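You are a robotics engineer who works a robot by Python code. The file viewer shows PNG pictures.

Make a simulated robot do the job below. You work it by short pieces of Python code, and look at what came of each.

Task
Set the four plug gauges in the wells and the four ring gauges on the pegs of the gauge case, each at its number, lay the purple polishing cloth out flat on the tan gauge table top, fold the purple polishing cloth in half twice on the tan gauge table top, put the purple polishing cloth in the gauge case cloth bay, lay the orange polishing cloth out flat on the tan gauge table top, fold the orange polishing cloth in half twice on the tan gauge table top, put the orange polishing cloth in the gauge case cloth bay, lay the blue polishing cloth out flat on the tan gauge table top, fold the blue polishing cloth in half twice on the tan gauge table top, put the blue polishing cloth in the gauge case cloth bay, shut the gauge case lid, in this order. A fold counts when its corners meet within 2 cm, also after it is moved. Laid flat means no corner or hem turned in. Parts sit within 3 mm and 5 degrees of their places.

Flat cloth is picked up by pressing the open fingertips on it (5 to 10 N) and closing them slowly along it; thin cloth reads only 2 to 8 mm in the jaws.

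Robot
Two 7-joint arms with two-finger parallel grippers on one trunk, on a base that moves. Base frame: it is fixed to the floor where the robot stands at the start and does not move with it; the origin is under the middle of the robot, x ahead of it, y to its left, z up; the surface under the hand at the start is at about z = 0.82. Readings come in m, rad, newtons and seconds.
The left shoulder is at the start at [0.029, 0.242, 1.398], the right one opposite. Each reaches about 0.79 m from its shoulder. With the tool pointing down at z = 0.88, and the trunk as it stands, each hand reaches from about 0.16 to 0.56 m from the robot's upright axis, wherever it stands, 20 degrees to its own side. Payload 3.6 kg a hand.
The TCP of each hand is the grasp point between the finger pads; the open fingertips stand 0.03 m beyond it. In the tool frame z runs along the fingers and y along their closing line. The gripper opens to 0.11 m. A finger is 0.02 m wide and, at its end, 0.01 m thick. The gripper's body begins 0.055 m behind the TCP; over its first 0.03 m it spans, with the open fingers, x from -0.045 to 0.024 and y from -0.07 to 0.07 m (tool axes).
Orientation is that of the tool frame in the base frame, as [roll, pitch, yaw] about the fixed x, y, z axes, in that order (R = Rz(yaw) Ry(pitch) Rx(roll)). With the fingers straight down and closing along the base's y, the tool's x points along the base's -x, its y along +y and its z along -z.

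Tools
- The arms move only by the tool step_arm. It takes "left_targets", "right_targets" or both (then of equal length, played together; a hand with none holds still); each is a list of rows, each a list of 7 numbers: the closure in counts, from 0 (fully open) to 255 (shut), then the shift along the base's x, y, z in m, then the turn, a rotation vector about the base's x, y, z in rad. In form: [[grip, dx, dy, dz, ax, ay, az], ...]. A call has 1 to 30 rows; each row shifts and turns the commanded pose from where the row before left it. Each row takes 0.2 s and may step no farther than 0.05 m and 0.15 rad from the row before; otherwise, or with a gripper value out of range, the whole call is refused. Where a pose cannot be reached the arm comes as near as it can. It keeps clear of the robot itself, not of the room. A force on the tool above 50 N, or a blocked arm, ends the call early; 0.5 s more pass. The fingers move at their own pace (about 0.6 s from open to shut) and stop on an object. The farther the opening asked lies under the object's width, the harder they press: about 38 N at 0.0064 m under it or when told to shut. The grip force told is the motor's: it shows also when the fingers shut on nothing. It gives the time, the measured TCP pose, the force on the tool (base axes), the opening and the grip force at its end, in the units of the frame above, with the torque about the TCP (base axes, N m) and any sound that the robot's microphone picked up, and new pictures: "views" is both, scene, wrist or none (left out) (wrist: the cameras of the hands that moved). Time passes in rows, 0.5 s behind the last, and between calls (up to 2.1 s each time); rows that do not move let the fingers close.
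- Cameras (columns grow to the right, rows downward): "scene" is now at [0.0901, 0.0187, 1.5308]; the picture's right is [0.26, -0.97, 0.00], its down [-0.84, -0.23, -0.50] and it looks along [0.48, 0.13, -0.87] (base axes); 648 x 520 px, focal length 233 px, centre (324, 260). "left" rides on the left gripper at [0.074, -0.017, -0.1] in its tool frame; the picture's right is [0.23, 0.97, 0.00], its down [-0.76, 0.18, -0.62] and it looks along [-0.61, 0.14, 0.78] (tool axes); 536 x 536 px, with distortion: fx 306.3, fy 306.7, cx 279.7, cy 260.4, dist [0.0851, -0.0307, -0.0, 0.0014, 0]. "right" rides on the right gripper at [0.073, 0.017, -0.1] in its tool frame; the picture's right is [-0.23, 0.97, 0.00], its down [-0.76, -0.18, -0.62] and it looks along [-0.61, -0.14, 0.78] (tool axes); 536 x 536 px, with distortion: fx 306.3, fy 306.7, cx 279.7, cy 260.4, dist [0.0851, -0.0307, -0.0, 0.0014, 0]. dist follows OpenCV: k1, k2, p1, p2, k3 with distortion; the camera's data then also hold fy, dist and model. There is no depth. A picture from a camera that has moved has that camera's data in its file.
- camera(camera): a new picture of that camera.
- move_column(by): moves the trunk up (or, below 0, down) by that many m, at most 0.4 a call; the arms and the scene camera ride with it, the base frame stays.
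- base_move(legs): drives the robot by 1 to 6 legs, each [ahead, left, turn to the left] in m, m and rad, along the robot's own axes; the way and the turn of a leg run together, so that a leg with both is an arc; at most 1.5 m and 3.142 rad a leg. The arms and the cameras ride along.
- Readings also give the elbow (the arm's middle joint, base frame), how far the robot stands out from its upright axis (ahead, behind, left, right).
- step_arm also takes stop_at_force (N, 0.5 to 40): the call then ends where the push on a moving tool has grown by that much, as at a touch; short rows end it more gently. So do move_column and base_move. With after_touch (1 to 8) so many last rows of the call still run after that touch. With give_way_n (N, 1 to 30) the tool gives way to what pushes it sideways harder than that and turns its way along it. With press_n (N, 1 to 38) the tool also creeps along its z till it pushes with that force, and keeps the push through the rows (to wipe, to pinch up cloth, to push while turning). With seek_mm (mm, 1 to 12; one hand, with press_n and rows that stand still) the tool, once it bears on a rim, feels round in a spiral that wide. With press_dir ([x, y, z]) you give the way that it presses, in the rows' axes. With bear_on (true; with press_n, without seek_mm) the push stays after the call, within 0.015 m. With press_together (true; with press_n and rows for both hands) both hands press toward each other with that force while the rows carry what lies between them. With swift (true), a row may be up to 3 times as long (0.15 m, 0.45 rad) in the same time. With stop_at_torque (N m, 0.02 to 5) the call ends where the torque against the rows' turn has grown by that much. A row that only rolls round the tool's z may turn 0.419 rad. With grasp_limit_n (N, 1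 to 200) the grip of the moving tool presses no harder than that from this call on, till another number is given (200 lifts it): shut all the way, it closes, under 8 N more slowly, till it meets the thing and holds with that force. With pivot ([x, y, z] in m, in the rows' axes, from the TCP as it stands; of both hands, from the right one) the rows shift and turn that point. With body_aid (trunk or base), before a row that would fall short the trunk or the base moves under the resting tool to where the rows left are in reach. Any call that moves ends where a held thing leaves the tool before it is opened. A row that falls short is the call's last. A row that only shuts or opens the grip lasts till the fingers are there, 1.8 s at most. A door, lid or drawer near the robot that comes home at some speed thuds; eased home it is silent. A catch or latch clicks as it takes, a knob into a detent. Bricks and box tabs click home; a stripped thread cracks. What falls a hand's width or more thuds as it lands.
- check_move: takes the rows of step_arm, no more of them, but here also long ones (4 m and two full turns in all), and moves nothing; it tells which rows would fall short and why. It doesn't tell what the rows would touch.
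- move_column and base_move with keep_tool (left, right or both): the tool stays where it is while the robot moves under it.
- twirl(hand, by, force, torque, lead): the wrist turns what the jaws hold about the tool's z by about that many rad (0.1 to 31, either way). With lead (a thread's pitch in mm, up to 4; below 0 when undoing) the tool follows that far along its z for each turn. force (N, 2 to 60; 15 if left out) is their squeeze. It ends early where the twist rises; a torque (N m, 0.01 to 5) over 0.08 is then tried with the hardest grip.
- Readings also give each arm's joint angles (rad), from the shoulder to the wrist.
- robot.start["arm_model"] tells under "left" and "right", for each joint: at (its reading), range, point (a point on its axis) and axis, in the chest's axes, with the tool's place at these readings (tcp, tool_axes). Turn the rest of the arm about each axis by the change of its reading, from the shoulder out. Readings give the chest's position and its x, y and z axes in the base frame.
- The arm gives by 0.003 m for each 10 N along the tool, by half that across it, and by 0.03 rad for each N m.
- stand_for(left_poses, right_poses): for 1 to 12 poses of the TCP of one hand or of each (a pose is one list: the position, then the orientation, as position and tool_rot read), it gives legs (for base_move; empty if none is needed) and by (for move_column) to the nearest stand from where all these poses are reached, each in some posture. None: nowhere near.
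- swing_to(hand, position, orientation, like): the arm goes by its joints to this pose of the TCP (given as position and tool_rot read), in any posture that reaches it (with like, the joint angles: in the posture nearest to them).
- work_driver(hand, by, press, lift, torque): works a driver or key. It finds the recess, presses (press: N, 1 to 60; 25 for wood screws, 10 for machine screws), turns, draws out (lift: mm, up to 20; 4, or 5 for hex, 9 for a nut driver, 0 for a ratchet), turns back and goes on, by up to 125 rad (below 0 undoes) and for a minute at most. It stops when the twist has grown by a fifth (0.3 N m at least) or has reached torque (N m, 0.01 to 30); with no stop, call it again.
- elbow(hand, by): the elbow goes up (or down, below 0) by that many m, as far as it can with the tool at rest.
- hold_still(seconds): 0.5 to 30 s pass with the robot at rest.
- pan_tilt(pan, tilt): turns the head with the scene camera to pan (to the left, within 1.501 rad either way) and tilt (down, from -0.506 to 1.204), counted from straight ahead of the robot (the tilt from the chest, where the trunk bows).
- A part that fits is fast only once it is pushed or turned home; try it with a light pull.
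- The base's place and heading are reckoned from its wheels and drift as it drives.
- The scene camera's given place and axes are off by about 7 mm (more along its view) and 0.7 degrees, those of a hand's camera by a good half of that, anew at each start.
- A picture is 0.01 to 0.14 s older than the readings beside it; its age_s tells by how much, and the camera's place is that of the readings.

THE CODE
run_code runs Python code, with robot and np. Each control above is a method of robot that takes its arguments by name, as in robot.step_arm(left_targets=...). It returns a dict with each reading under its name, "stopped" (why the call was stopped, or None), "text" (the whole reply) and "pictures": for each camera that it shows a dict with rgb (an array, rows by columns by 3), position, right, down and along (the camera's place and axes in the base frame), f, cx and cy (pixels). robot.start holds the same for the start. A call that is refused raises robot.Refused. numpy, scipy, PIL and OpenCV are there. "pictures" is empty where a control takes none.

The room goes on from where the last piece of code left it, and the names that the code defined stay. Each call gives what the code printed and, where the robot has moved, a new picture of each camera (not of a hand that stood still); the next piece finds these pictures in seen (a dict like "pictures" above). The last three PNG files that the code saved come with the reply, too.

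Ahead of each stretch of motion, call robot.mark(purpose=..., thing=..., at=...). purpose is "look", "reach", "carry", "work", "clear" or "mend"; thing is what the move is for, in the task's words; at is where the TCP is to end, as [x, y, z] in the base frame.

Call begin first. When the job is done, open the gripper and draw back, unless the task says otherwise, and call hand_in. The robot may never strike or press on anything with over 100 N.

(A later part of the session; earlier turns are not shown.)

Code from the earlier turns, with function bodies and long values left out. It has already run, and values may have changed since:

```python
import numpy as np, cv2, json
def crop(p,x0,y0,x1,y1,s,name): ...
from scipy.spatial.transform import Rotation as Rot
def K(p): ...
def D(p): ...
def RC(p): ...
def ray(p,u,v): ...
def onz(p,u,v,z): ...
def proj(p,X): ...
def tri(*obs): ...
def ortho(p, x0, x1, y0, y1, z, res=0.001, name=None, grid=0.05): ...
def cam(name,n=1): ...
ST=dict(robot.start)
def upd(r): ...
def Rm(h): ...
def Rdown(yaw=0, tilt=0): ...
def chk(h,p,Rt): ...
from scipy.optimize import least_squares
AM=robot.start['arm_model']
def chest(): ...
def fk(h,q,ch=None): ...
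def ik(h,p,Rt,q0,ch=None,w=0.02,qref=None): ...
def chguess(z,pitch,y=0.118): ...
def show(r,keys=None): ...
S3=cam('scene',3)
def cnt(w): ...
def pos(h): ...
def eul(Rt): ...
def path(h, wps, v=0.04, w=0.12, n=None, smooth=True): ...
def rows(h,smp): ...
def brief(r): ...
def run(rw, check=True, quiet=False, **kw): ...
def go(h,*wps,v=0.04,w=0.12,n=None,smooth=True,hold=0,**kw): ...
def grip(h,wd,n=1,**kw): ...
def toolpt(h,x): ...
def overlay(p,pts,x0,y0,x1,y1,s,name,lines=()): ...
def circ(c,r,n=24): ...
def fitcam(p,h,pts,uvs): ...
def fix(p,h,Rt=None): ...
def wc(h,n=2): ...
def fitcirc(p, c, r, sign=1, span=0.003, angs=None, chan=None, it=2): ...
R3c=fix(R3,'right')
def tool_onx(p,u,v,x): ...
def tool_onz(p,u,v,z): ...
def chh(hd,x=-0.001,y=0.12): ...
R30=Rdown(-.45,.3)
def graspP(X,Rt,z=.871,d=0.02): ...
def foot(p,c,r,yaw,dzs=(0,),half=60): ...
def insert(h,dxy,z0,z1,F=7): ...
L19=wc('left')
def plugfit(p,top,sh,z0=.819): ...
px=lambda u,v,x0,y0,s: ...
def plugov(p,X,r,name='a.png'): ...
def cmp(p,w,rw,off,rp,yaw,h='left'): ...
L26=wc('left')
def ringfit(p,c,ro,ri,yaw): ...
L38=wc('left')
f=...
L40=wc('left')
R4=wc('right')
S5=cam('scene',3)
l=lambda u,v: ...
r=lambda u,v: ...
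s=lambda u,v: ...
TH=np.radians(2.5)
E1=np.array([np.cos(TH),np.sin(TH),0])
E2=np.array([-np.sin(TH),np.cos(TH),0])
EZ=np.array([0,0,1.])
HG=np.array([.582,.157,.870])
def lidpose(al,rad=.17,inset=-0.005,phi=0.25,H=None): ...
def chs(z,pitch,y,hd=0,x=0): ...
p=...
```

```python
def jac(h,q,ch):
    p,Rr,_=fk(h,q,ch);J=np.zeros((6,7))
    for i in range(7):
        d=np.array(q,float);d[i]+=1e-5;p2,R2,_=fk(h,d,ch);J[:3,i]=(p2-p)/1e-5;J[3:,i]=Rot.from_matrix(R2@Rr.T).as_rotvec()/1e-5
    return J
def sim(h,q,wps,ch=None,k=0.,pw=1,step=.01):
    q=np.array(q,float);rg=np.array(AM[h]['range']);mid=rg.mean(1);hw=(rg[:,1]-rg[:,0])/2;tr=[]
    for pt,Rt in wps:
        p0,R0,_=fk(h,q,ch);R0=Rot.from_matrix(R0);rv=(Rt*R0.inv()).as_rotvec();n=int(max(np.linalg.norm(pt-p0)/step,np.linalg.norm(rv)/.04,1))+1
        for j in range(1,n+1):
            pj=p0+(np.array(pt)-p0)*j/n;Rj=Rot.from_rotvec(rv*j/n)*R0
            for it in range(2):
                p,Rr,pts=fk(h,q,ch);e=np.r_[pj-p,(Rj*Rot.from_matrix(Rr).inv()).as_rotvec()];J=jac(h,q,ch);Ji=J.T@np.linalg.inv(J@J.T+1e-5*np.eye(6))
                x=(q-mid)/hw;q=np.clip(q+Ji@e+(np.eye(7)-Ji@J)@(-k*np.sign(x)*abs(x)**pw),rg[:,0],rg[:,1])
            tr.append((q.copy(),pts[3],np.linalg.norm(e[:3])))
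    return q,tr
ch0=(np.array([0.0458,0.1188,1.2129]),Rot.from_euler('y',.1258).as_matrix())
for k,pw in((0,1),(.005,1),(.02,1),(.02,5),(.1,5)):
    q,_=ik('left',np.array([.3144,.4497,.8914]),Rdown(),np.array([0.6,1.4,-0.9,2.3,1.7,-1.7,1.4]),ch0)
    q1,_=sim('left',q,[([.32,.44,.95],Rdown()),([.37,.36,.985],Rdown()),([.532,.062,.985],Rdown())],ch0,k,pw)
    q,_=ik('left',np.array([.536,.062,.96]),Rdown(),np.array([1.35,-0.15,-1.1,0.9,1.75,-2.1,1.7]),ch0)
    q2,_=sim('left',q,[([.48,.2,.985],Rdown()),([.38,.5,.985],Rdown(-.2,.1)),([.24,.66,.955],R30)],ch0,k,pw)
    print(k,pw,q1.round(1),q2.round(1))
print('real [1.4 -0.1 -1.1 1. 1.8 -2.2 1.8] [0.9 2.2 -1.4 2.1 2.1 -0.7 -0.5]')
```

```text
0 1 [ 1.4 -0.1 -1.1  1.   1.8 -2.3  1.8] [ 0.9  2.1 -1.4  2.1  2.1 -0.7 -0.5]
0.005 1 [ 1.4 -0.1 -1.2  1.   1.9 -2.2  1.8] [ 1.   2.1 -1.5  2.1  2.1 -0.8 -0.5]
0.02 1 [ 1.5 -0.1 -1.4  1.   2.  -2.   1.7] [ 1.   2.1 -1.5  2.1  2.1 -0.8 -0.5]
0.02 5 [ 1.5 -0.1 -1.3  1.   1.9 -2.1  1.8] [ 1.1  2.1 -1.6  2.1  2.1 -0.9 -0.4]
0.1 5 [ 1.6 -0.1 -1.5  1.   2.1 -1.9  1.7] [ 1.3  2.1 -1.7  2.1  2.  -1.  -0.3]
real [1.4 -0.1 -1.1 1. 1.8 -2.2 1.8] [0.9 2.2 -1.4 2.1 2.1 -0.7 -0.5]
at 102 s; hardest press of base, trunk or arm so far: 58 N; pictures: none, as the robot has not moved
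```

```python
def summ(tr): 
    E=np.array([t[1] for t in tr]);return 'q %s elbow end %s minz %.2f miny %.2f err %.3f'%(tr[-1][0].round(1),E[-1].round(2),E[:,2].min(),E[:,1].min(),max(t[2] for t in tr))
qL=np.array(ST['left_joint angles']);qR=np.array(ST['right_joint angles'])
for zc,pi_,by in((1.13,.205,.2),(1.11,.23,.22)):
  ch=chs(zc,pi_,by)
  print(fk('left',qL,ch)[0],fk('right',qR,ch)[0])
  for phi in(0,.3,.6):
    p,Rt=lidpose(np.radians(104),phi=phi)
    q,tr=sim('left',qL,[(p-Rt.apply([0,0,.06]),Rt),(p,Rt)],ch);print(phi,'reach',summ(tr))
    q2,tr=sim('left',q,[lidpose(np.radians(a),phi=phi) for a in range(95,14,-10)],ch);print('    tip',summ(tr))
    q,e=ik('left',p,Rt,np.array([1.7,.5,-1.9,1.2,2.5,-1.2,2.5]),ch);print('    high',q.round(1),round(e,3),fk('left',q,ch)[2][3].round(2))
    q2,tr=sim('left',q,[lidpose(np.radians(a),phi=phi) for a in range(95,14,-10)],ch);print('    tip',summ(tr))
  q,tr=sim('right',qR,[([.5,.08,1.2],Rdown(-1.))],ch);print('R',summ(tr))
  q,tr=sim('right',q,[([.66,-.1,1.05],Rdown(-1.57)),([.675,-.11,.95],Rdown(-1.57)),([.675,-.11,.85],Rdown(-1.57))],ch);print('R',summ(tr))
```

```text
[0.4286 0.4889 0.9085] [0.3843 0.2032 1.1739]
0 reach q [ 1.3  0.2 -0.9  1.   2.7 -1.2  2.3] elbow end [0.38 0.48 1.  ] minz 1.00 miny 0.48 err 0.008
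    tip q [ 0.6  0.4 -0.7  2.   2.  -0.8  1. ] elbow end [0.22 0.55 0.86] minz 0.86 miny 0.49 err 0.000
    high [ 1.4  0.3 -1.1  1.   2.9 -1.1  2.2] 0.0 [0.39 0.49 1.02]
    tip q [ 0.7  0.5 -0.9  2.   2.1 -0.7  0.9] elbow end [0.25 0.58 0.89] minz 0.89 miny 0.50 err 0.000
0.3 reach q [ 1.5  0.2 -1.1  0.9  2.7 -1.3  2.5] elbow end [0.4  0.48 1.06] minz 1.02 miny 0.48 err 0.000
    tip q [ 0.9  0.6 -1.2  2.2  0.7 -0.3  2.1] elbow end [0.26 0.6  0.92] minz 0.92 miny 0.49 err 0.001
    high [ 1.6  0.2 -1.3  0.9  2.9 -1.2  2.4] 0.0 [0.4  0.49 1.08]
    tip q [ 1.9  0.5 -2.3  2.2  1.8  0.9  0.9] elbow end [0.38 0.56 1.13] minz 1.08 miny 0.50 err 0.007
0.6 reach q [ 1.7  0.1 -1.2  0.7  2.6 -1.6  2.7] elbow end [0.41 0.45 1.1 ] minz 1.02 miny 0.45 err 0.000
    tip q [ 0.8  0.6 -1.2  2.3  0.1 -0.8  2.8] elbow end [0.26 0.58 0.9 ] minz 0.90 miny 0.47 err 0.001
    high [ 1.8  0.1 -1.5  0.7  2.9 -1.5  2.6] 0.0 [0.41 0.45 1.12]
    tip q [ 0.8  0.6 -1.3  2.3  0.1 -0.8  2.9] elbow end [0.26 0.59 0.91] minz 0.91 miny 0.47 err 0.002
R q [ 2.5  0.4 -1.9  1.4 -1.6  2.1 -1.9] elbow end [ 0.32 -0.13  1.33] minz 1.33 miny -0.13 err 0.000
R q [ 1.7  0.4 -2.   0.6 -1.7  1.6 -1.9] elbow end [ 0.39 -0.13  1.1 ] minz 1.10 miny -0.17 err 0.000
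[0.432  0.5089 0.8797] [0.3944 0.2232 1.1462]
0 reach q [ 1.4  0.2 -0.9  1.   2.6 -1.1  2.4] elbow end [0.39 0.5  0.99] minz 0.99 miny 0.50 err 0.007
    tip q [ 0.7  0.4 -0.9  2.   1.9 -0.7  1.1] elbow end [0.26 0.57 0.86] minz 0.86 miny 0.51 err 0.000
    high [ 1.5  0.3 -1.1  1.   2.9 -1.   2.2] 0.0 [0.4  0.51 1.01]
    tip q [ 0.9  0.5 -1.   2.   2.  -0.5  1. ] elbow end [0.28 0.6  0.89] minz 0.89 miny 0.52 err 0.000
0.3 reach q [ 1.6  0.2 -1.1  0.9  2.6 -1.2  2.6] elbow end [0.41 0.5  1.05] minz 1.00 miny 0.50 err 0.000
    tip q [ 0.9  0.6 -1.2  2.2  0.5 -0.4  2.4] elbow end [0.29 0.61 0.9 ] minz 0.90 miny 0.51 err 0.000
    high [ 1.7  0.2 -1.4  0.9  2.9 -1.1  2.4] 0.0 [0.41 0.51 1.07]
    tip q [ 2.   0.3 -2.4  2.2  1.9  1.1  0.9] elbow end [0.4  0.54 1.16] minz 1.07 miny 0.52 err 0.004
0.6 reach q [ 1.7  0.1 -1.2  0.7  2.6 -1.5  2.7] elbow end [0.42 0.46 1.09] minz 1.00 miny 0.46 err 0.000
    tip q [ 0.9  0.5 -1.2  2.3  0.2 -0.9  2.8] elbow end [0.28 0.58 0.88] minz 0.88 miny 0.48 err 0.001
    high [ 1.8  0.1 -1.5  0.7  2.9 -1.4  2.6] 0.0 [0.42 0.47 1.12]
    tip q [ 0.9  0.5 -1.2  2.3  0.2 -0.9  2.9] elbow end [0.28 0.58 0.88] minz 0.88 miny 0.48 err 0.003
R q [ 2.6  0.4 -1.9  1.4 -1.6  2.2 -2. ] elbow end [ 0.31 -0.13  1.32] minz 1.30 miny -0.13 err 0.000
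R q [ 1.8  0.5 -2.   0.7 -1.7  1.6 -1.8] elbow end [ 0.39 -0.14  1.1 ] minz 1.10 miny -0.16 err 0.000
at 102 s; hardest press of base, trunk or arm so far: 58 N; pictures: none, as the robot has not moved
```

```python
def drive(x,y,hd,**kw):
    x0,y0,h0=ST['robot x, y, heading'];d=hd-h0;m=h0+d/2;k=1 if abs(d)<1e-6 else (d/2)/np.sin(d/2)
    a=((x-x0)*np.cos(m)+(y-y0)*np.sin(m))*k;l_=(-(x-x0)*np.sin(m)+(y-y0)*np.cos(m))*k
    r=upd(robot.base_move(legs=[[float(a),float(l_),float(d)]],**kw));brief(r);print(ST['robot x, y, heading'],ST['stands out']);return r
robot.mark(purpose='reach',thing='gauge case lid',at=[0.42,0.51,0.94])
drive(0,0.2,0.04)
r_=upd(robot.move_column(by=-0.08,stop_at_force=15));brief(r_);print(ST['chest position'],ST['chest axes'])
```

```text
t 103.9
 left p [0.4016, 0.505, 1.02] rot [3.141, 0.204, 2.669] F [-0.1, -0.1, 0.1] w 0.0689 gf 0.1 elbow [0.17 0.72 1.12] q [ 0.9  1.1 -0.7  2.2  2.1 -2.1  1.1]
 right p [0.3484, 0.2166, 1.281] rot [3.141, 0.0, -3.108] F [0.2, -0.2, 0.0] w 0.1100 gf 0.0 elbow [ 0.3  -0.06  1.43] q [ 2.5  0.2 -1.6  1.6 -1.5  2.  -2.4]
[-0.0035, 0.1936, 0.041] [0.45, 0.32, 0.59, 0.33]
t 109.4
 left p [0.4022, 0.5055, 0.9399] rot [3.141, 0.204, 2.669] F [0.3, 0.2, 0.0] w 0.0689 gf 0.1 elbow [0.18 0.74 1.08] q [ 1.2  1.2 -1.   2.3  2.  -1.9  1.1]
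 right p [0.3484, 0.2177, 1.2016] rot [-3.14, 0.0, -3.108] F [0.0, -0.3, -0.2] w 0.1100 gf 0.0 elbow [ 0.33 -0.07  1.34] q [ 2.5  0.2 -1.5  1.7 -1.5  2.1 -2.3]
[0.0699, 0.2024, 1.1359] [[0.9794, 0.0413, -0.1975], [-0.0422, 0.9991, -0.0002], [0.1974, 0.0085, 0.9803]]
at 109 s; hardest press of base, trunk or arm so far: 58 N; pictures: scene, right, left
```

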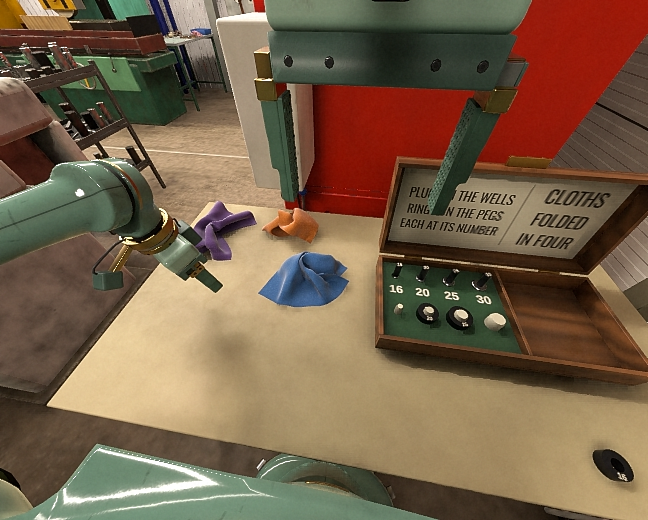

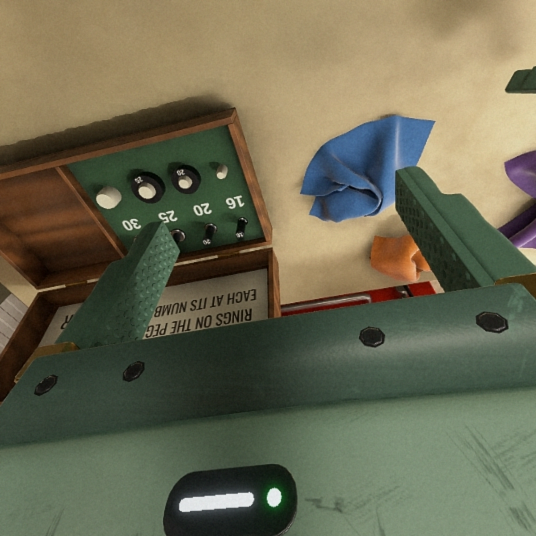

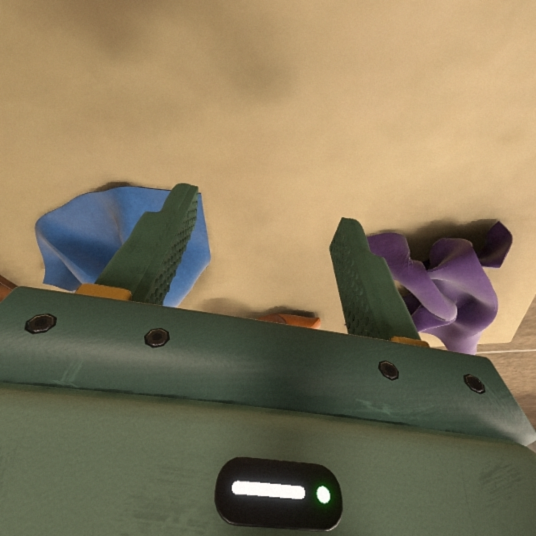

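```python
def cage(al,Z0=(0.1,-.86,-.5),rad=.165,ov=.02,flip=False,H=None,play=.006):
    H=HG if H is None else H
    u=-np.cos(al)*E1+np.sin(al)*EZ;n=np.sin(al)*E1+np.cos(al)*EZ
    z=np.array(Z0,float);z/=np.linalg.norm(z);y=-(n-(n@z)*z);y/=np.linalg.norm(y)
    if flip:y=-y
    x=np.cross(y,z);M=np.stack([x,y,z],1)
    A=H+u*rad+n*.002;B=A+n*.046
    tip=max(A@z,B@z)+ov
    # lid surface samples: side wall rim, outer top
    us=np.arange(-.06,.046,.002);pts=[A+u*a-E2*b for a in us for b in(0,.004,.008)]+[B+u*a-E2*b for a in us for b in np.arange(0,.08,.002)]
    c=(np.array(pts))@M;x0=((A+B)/2)@x
    m=(abs(c[:,0]-x0)<.0105)&(c[:,2]<tip);lo,hi=c[m,1].min(),c[m,1].max()
    return M@np.array([x0,(lo+hi)/2,tip-.03]),Rot.from_matrix(M),hi-lo+play
qL=np.array(ST['left_joint angles']);qR=np.array(ST['right_joint angles'])
for flip in(False,True):
    p,Rt,w_=cage(np.radians(104),flip=flip)
    q,tr=sim('left',qL,[(p-Rt.apply([0,0,.07]),Rt),(p,Rt)]);print(flip,'reach',summ(tr))
    for a in(104,90,75,60,45,30,16):
        p,Rt,w_=cage(np.radians(a),flip=flip);q,tr=sim('left',q,[(p,Rt)]);print('  ',a,p,round(w_,3),summ(tr))
q,tr=sim('right',qR,[([.5,.0,1.2],Rdown(-1.))]);print('R',summ(tr))
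q,tr=sim('right',q,[([.66,-.1,1.05],Rdown(-1.57)),([.675,-.11,.95],Rdown(-1.57)),([.675,-.11,.85],Rdown(-1.57))]);print('R',summ(tr))
```

```text
False reach q [ 1.6  0.2 -1.3  1.   2.4 -1.2  2.7] elbow end [0.39 0.49 1.09] minz 1.08 miny 0.49 err 0.000
   104 [0.6447 0.1646 1.0271] 0.055 q [ 1.6  0.2 -1.3  1.   2.4 -1.2  2.7] elbow end [0.39 0.49 1.09] minz 1.09 miny 0.49 err 0.000
   90 [0.6058 0.1654 1.0393] 0.053 q [ 1.6  0.3 -1.3  1.2  2.3 -1.1  2.6] elbow end [0.38 0.52 1.09] minz 1.09 miny 0.50 err 0.000
   75 [0.5632 0.1634 1.0402] 0.054 q [ 1.6  0.4 -1.3  1.5  2.2 -1.   2.5] elbow end [0.37 0.55 1.08] minz 1.08 miny 0.53 err 0.000
   60 [0.5229 0.1587 1.0291] 0.058 q [ 1.5  0.5 -1.3  1.7  2.  -0.9  2.5] elbow end [0.36 0.57 1.07] minz 1.07 miny 0.55 err 0.000
   45 [0.4866 0.1539 1.0086] 0.062 q [ 1.5  0.5 -1.3  1.8  1.8 -0.9  2.3] elbow end [0.35 0.58 1.06] minz 1.06 miny 0.57 err 0.000
   30 [0.4562 0.1492 0.9801] 0.066 q [ 1.4  0.5 -1.3  1.9  1.7 -0.8  2.2] elbow end [0.34 0.58 1.03] minz 1.03 miny 0.58 err 0.000
   16 [0.4342 0.1453 0.9477] 0.069 q [ 1.3  0.5 -1.3  2.   1.5 -0.8  2. ] elbow end [0.33 0.58 1.01] minz 1.01 miny 0.58 err 0.000
True reach q [ 1.4  0.  -0.7  1.   1.9 -1.5 -0.3] elbow end [0.38 0.45 1.04] minz 1.02 miny 0.45 err 0.000
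   104 [0.6447 0.1646 1.0271] 0.055 q [ 1.4  0.  -0.7  1.   1.9 -1.5 -0.3] elbow end [0.38 0.45 1.04] minz 1.04 miny 0.45 err 0.000
   90 [0.6058 0.1654 1.0393] 0.053 q [ 1.3  0.1 -0.7  1.2  1.9 -1.5 -0.3] elbow end [0.37 0.47 1.01] minz 1.01 miny 0.45 err 0.000
   75 [0.5632 0.1634 1.0402] 0.054 q [ 1.2  0.2 -0.7  1.5  1.9 -1.5 -0.4] elbow end [0.35 0.49 0.99] minz 0.99 miny 0.48 err 0.000
   60 [0.5229 0.1587 1.0291] 0.058 q [ 1.1  0.2 -0.7  1.7  1.8 -1.5 -0.5] elbow end [0.34 0.5  0.97] minz 0.97 miny 0.49 err 0.000
   45 [0.4866 0.1539 1.0086] 0.062 q [ 1.   0.2 -0.7  1.8  1.7 -1.5 -0.7] elbow end [0.32 0.5  0.94] minz 0.94 miny 0.50 err 0.000
   30 [0.4562 0.1492 0.9801] 0.066 q [ 0.9  0.2 -0.7  1.9  1.6 -1.5 -0.9] elbow end [0.29 0.51 0.91] minz 0.91 miny 0.50 err 0.000
   16 [0.4342 0.1453 0.9477] 0.069 q [ 0.8  0.2 -0.8  2.   1.5 -1.4 -1.2] elbow end [0.27 0.51 0.89] minz 0.89 miny 0.51 err 0.000
R q [ 2.5  0.6 -1.9  1.5 -1.8  2.2 -2.1] elbow end [ 0.3  -0.2   1.31] minz 1.31 miny -0.20 err 0.000
R q [ 1.7  0.5 -1.9  0.6 -1.8  1.6 -1.8] elbow end [ 0.39 -0.14  1.1 ] minz 1.10 miny -0.20 err 0.000
at 109 s; hardest press of base, trunk or arm so far: 58 N; pictures: none, as the robot has not moved
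```

```python
def go2(wl,wr,v=0.04,w=0.12,n=None,smooth=True,hold=0,**kw):
    if n is None: n=max(len(path('left',wl,v,w,None,smooth)),len(path('right',wr,v,w,None,smooth)))
    rw={'left':rows('left',path('left',wl,v,w,n,smooth)),'right':rows('right',path('right',wr,v,w,n,smooth))}
    for h in rw: rw[h]+=[[rw[h][-1][0],0,0,0,0,0,0]]*hold
    return run(rw,**kw)
p,Rt,w_=cage(np.radians(104))
robot.mark(purpose='reach',thing='gauge case lid',at=list(p))
go2([(p-Rt.apply([0,0,.06]),Rt,0.08)],[([.5,.04,1.21],Rdown(-1.1),0.08)],v=0.045,w=0.135)
L41=wc('left');R5=wc('right')
def lidwire(al,H=None):
    H=HG if H is None else H
    u=-np.cos(al)*E1+np.sin(al)*EZ;n=np.sin(al)*E1+np.cos(al)*EZ
    q=[H+u*a+n*b for a,b in((.003,.002),(.214,.002),(.214,.048),(.003,.048),(.003,.002))]
    den=lambda q:[a+(b-a)*t for a,b in zip(q[:-1],q[1:]) for t in np.linspace(0,1,8)]
    return [den(q),den([q[1],q[1]-E2*.457]),den([q[2],q[2]-E2*.457])]
overlay(L41,[],0,0,536,330,3,'a.png',lidwire(np.radians(104)))
overlay(R5,[],0,0,536,330,3,'b.png',lidwire(np.radians(104)))
```

```text
t 115.0
 left p [0.6382, 0.2158, 1.0567] rot [2.841, -1.019, -1.107] F [-0.1, -0.6, 1.2] w 0.0809 gf 0.1 elbow [0.38 0.53 1.1 ] q [ 1.7  0.3 -1.3  1.1  2.5 -1.2  2.7]
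 right p [0.4996, 0.04, 1.2091] rot [-3.136, 0.004, 2.037] F [0.0, 0.0, 0.3] w 0.0790 gf 0.1 elbow [ 0.31 -0.17  1.32] q [ 2.5  0.5 -1.9  1.4 -1.7  2.2 -1.9]
 >> left joints allow a turn about the tool's z of: [6.109, -0.524]
 >> right joints allow a turn about the tool's z of: [5.236, -1.047]
at 115 s; hardest press of base, trunk or arm so far: 58 N; pictures: scene, right, left, a.png, b.png
```

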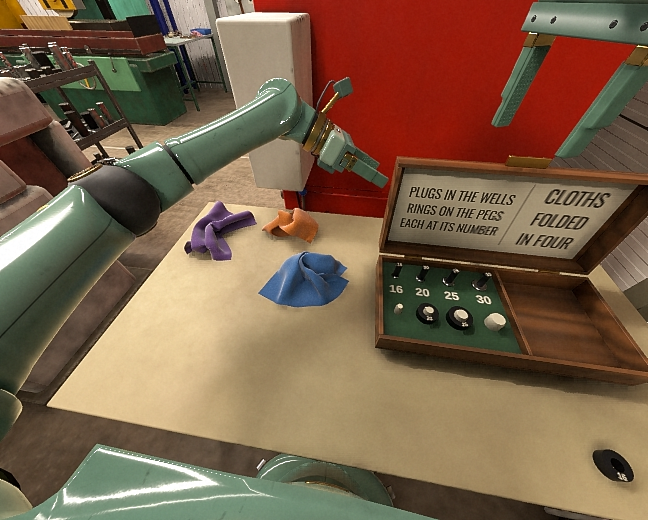

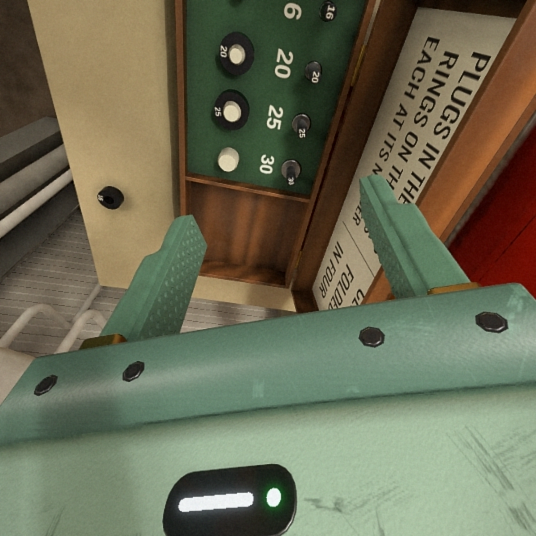

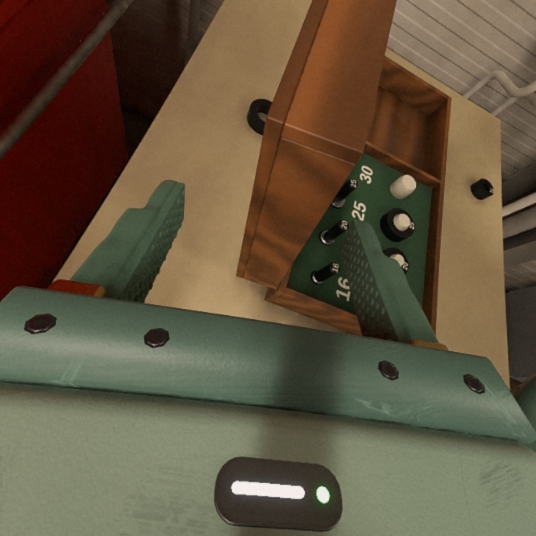

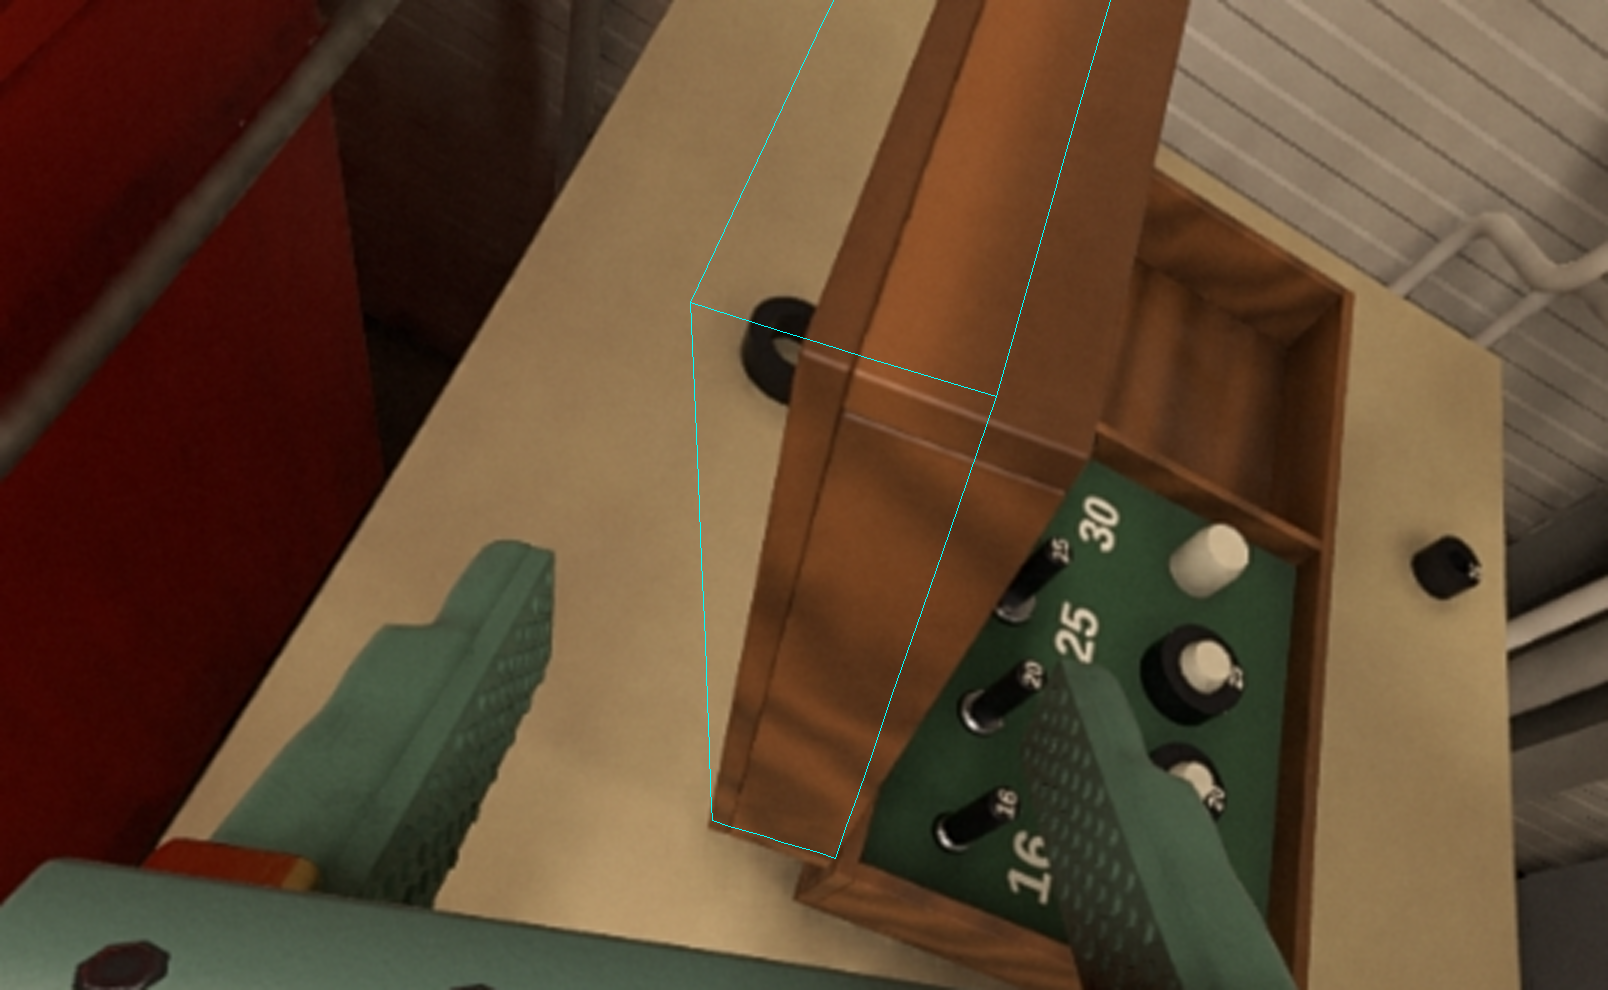

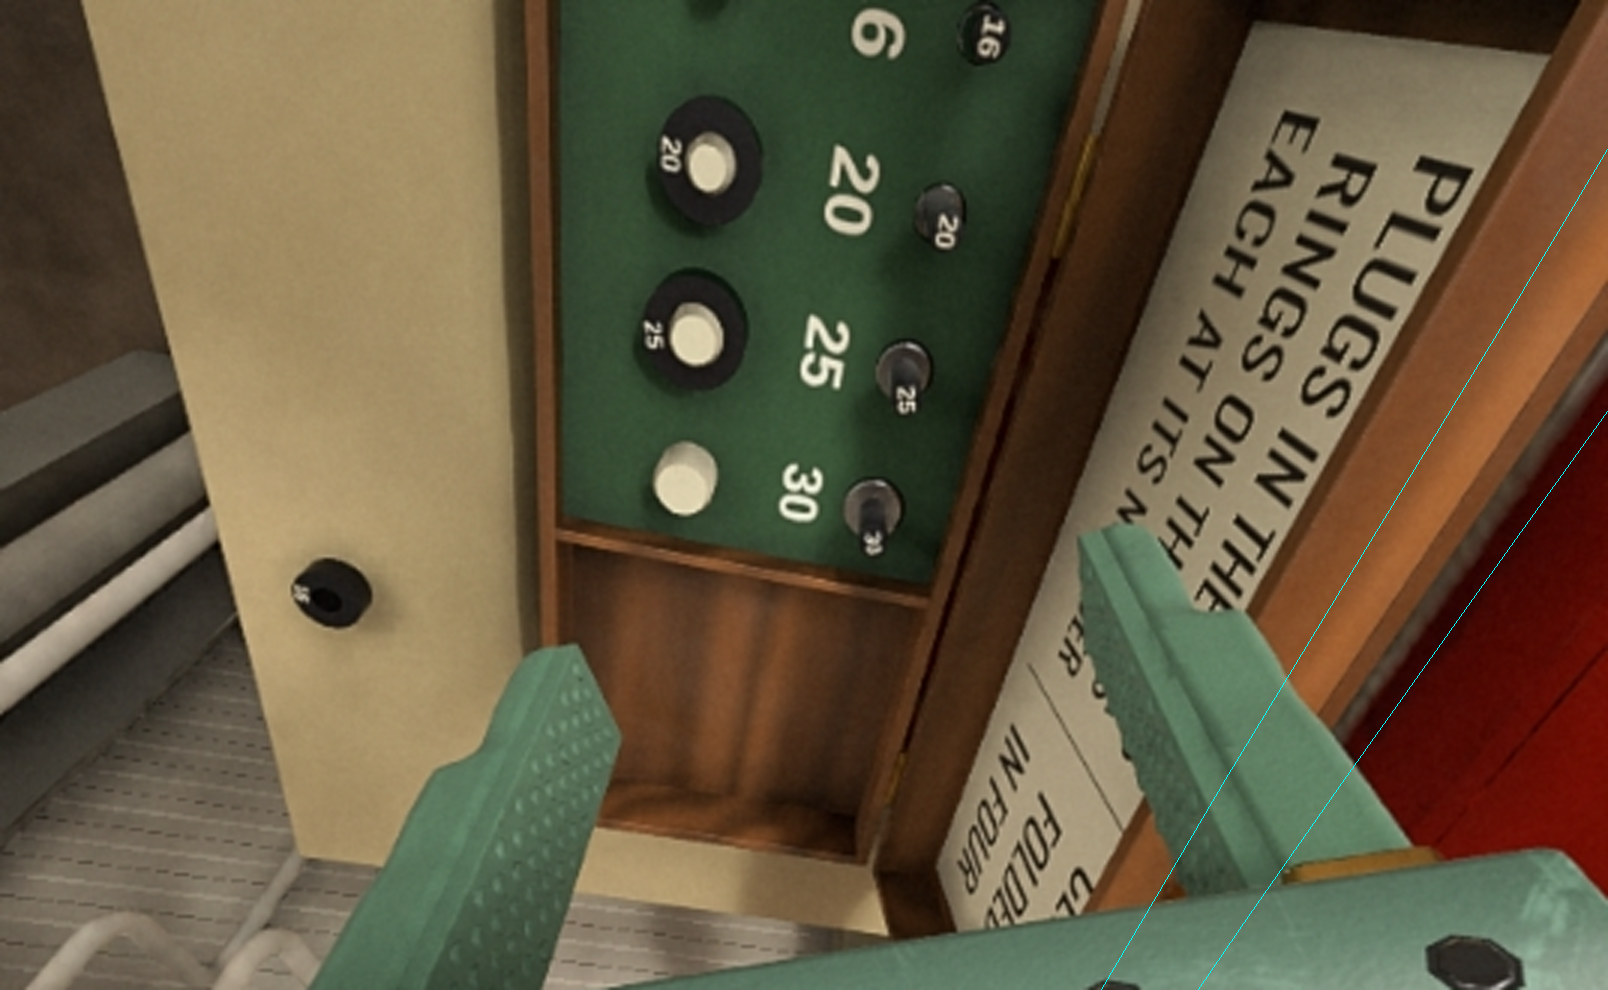

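```python
ob=np.array([px(*a,0,0,3) for a in((833,863),(1092,460),(803,349),(709,826))])
def lidc(x):
    H=x[:3];al=x[3];u=-np.cos(al)*E1+np.sin(al)*EZ;n=np.sin(al)*E1+np.cos(al)*EZ
    return [H+u*a+n*b for a,b in((.003,.002),(x[4],.002),(x[4],.002+x[5]),(.003,.002+x[5]))]
s_=least_squares(lambda x:np.r_[(proj(L41,lidc(x))-ob).ravel(),(x[:3]-HG)/.003,(x[4]-.213)/.002,(x[5]-.046)/.002],np.r_[HG,1.75,.213,.046]);print(s_.x,np.degrees(s_.x[3]),s_.fun.round(1))
print('ring far edge',onz(L41,*px(742,352,0,0,3),.834),'ring hole',onz(L41,*px(800,350,0,0,3),.834),'ring16',onz(L41,*px(1452,568,0,0,3),.834),onz(R5,*px(330,596,0,0,3),.834))
print(fitcirc(R5,onz(R5,*px(684,483,0,0,3),.8765),.0123,sign=-1))
```

```text
[0.5823 0.1592 0.8681 1.7336 0.2125 0.0452] 99.32969424326252 [-0.5  0.3  0.4 -0.3 -0.4  0.4  0.5 -0.7  0.1  0.7 -0.6 -0.3 -0.4]
ring far edge [ 0.6958 -0.0664  0.834 ] ring hole [ 0.6727 -0.0854  0.834 ] ring16 [ 0.2763 -0.1849  0.834 ] [ 0.2618 -0.1946  0.834 ]
(array([ 0.4477, -0.0649,  0.8765]), np.float64(0.014329373310256794), 0.00031871533835828823)
at 115 s; hardest press of base, trunk or arm so far: 58 N; pictures: none, as the robot has not moved
```

```python
HG=np.array([.5823,.159,.869])
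p,Rt,w_=cage(np.radians(99.3))
go('left',(p-Rt.apply([0,0,.035]),Rt,0.072),(p,Rt,0.07),v=0.02,quiet=True)
robot.mark(purpose='work',thing='gauge case lid, tipped forward to free ring gauge 30',at=list(cage(np.radians(18))[0]))
r_=go('left',*[cage(np.radians(a)) for a in(99.3,95,90,85)],v=0.01,stop_at_force=15,hold=2)
L42=wc('left');overlay(L42,[],0,0,536,330,3,'a.png',lidwire(np.radians(85)))
```

```text
t 118.5
 left p [0.5926, 0.1687, 1.0405] rot [-2.953, -1.041, -1.674] F [0.6, -0.8, 1.1] w 0.0525 gf 1.0 elbow [0.37 0.54 1.09] q [ 1.6  0.3 -1.3  1.3  2.3 -1.   2.6]
 right p [0.4998, 0.0396, 1.2093] rot [-3.135, 0.004, 2.037] F [0.2, -0.1, 0.1] w 0.0790 gf 0.0 elbow [ 0.31 -0.17  1.32] q [ 2.5  0.5 -1.9  1.4 -1.7  2.2 -1.9]
 >> left joints allow a turn about the tool's z of: [5.934, -0.873]
at 119 s; hardest press of base, trunk or arm so far: 58 N; pictures: scene, left, a.png
```

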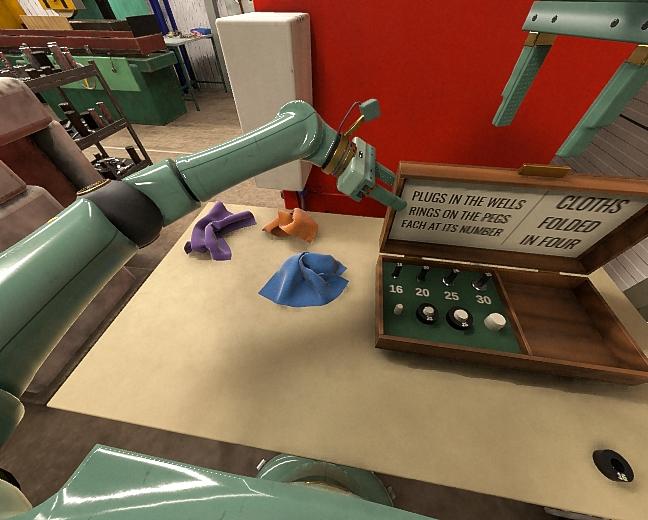

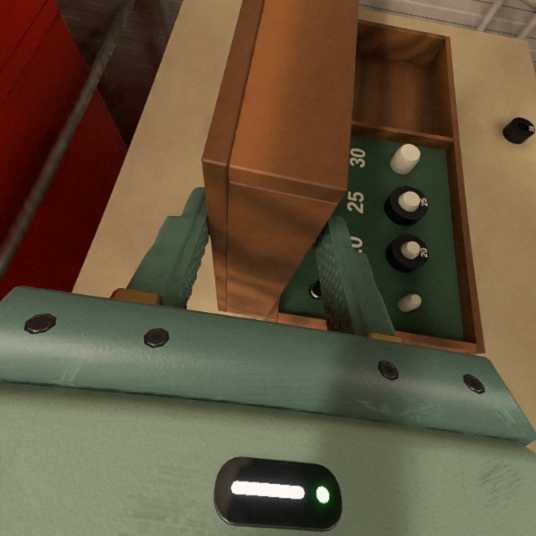

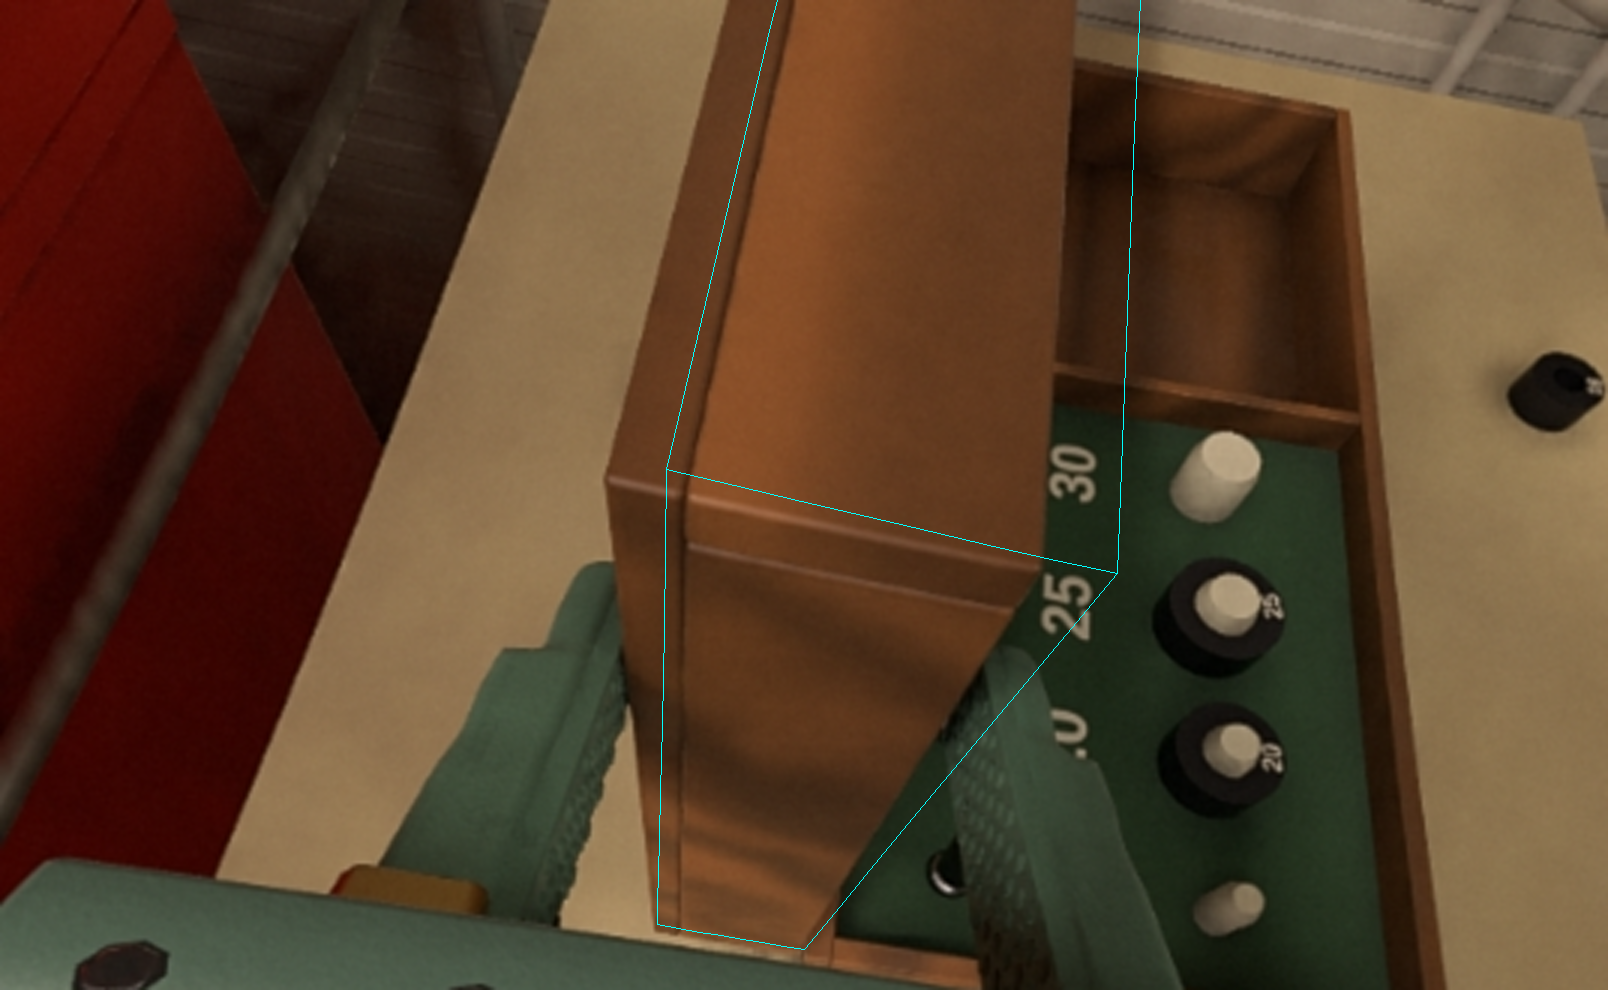

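```python
r_=go('left',*[cage(np.radians(a)) for a in np.linspace(80,18,11)],v=0.018,hold=2)
L43=wc('left');overlay(L43,[],0,0,536,330,3,'a.png',lidwire(np.radians(18)))
```

```text
t 121.6
 left p [0.4365, 0.1471, 0.9512] rot [-2.122, -0.302, -2.84] F [-1.0, -0.6, -0.6] w 0.0671 gf 1.1 elbow [0.33 0.59 1.01] q [ 1.3  0.5 -1.3  2.   1.5 -0.8  2. ]
 right p [0.4996, 0.0398, 1.2095] rot [-3.135, 0.004, 2.037] F [0.2, -0.4, 0.1] w 0.0790 gf 0.1 elbow [ 0.31 -0.17  1.32] q [ 2.5  0.5 -1.9  1.4 -1.7  2.2 -1.9]
 >> left joints allow a turn about the tool's z of: [6.283, -0.873]
at 122 s; hardest press of base, trunk or arm so far: 58 N; pictures: scene, left, a.png
```

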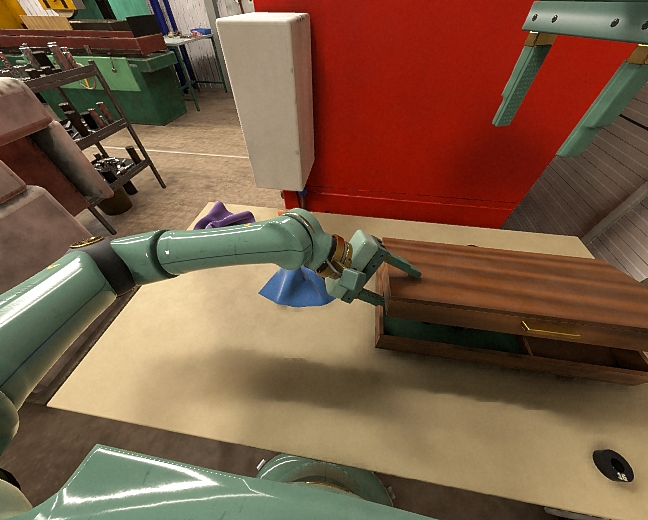

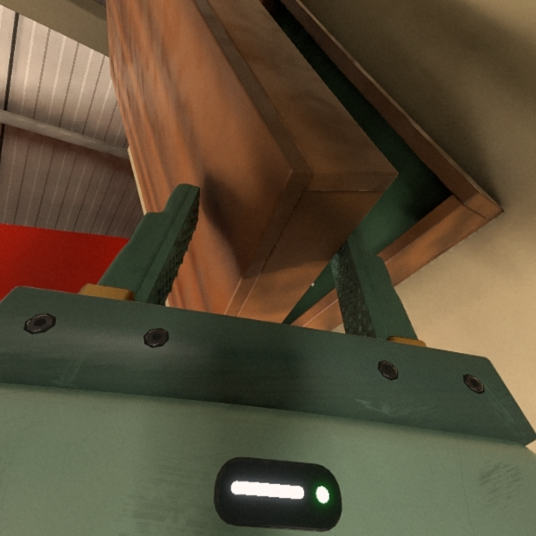

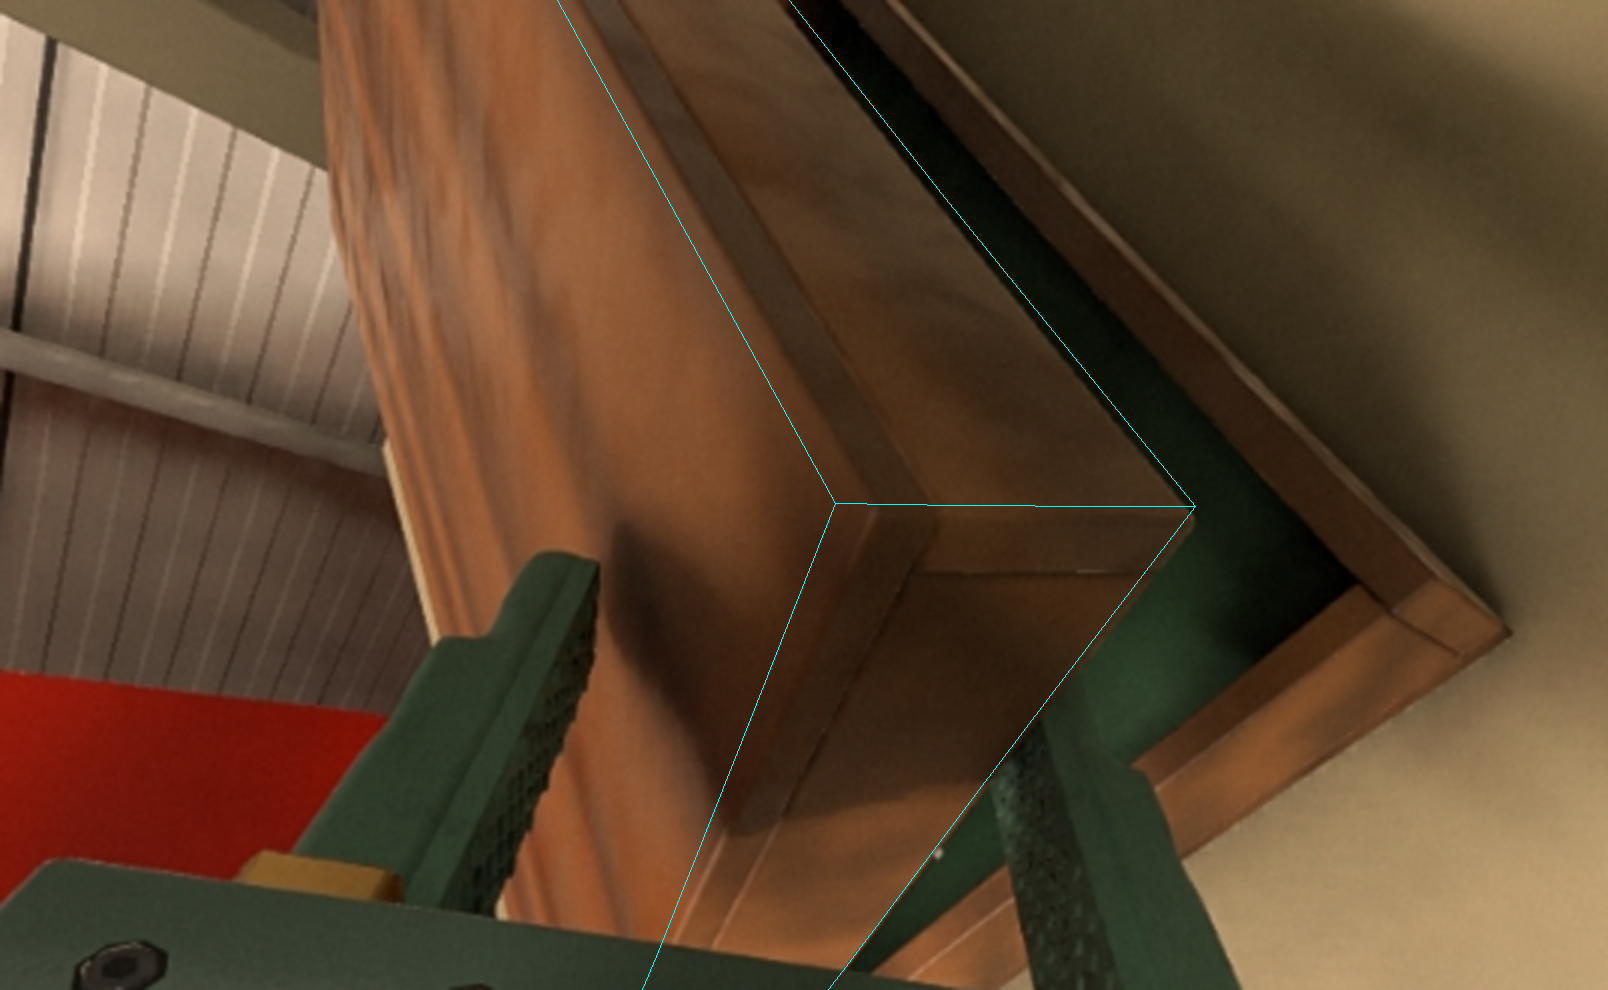

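```python
RR=Rdown(-1.53)
q,tr=sim('right',ST['right_joint angles'],[([.62,-.06,1.1],RR),([.672,-.088,1.0],RR),([.673,-.088,.935],RR)]);print(summ(tr))
robot.mark(purpose='reach',thing='ring gauge 30',at=[.673,-.088,.852])
go('right',([.62,-.06,1.1],RR),([.672,-.088,1.0],),([.673,-.088,.935],None,0.072),v=0.04)
R6=wc('right')
o,i=ringfit(R6,[.673,-.088,.8345],.025,.015,-1.53);print(o,i)
overlay(R6,[toolpt('right',[0,0,.03])],170,60,390,280,4,'b.png',[circ(o[0],o[1]),circ(i[0],i[1]),circ(o[0]-[0,0,.016],o[1])])
```

```text
q [ 1.9  0.5 -1.9  0.8 -1.8  1.7 -1.8] elbow end [ 0.39 -0.15  1.16] minz 1.16 miny -0.18 err 0.000
t 124.4
 left p [0.4366, 0.1475, 0.9515] rot [-2.124, -0.302, -2.84] F [-1.8, 1.3, -0.9] w 0.0671 gf 1.1 elbow [0.33 0.59 1.01] q [ 1.3  0.5 -1.3  2.   1.5 -0.8  2. ]
 right p [0.6725, -0.0878, 0.9349] rot [3.138, -0.004, 1.613] F [0.3, 0.2, 0.3] w 0.0710 gf 0.1 elbow [ 0.39 -0.15  1.16] q [ 1.9  0.5 -1.9  0.8 -1.8  1.7 -1.8]
 >> right joints allow a turn about the tool's z of: [4.887, -1.047]
(array([ 0.6706, -0.092 ,  0.8345]), np.float64(0.02505208149426823), 2.5680401900118845e-05) (array([ 0.6705, -0.0921,  0.8345]), np.float64(0.01506128684554215), 7.877362216988316e-05)
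at 124 s; hardest press of base, trunk or arm so far: 58 N; pictures: scene, right, b.png
```

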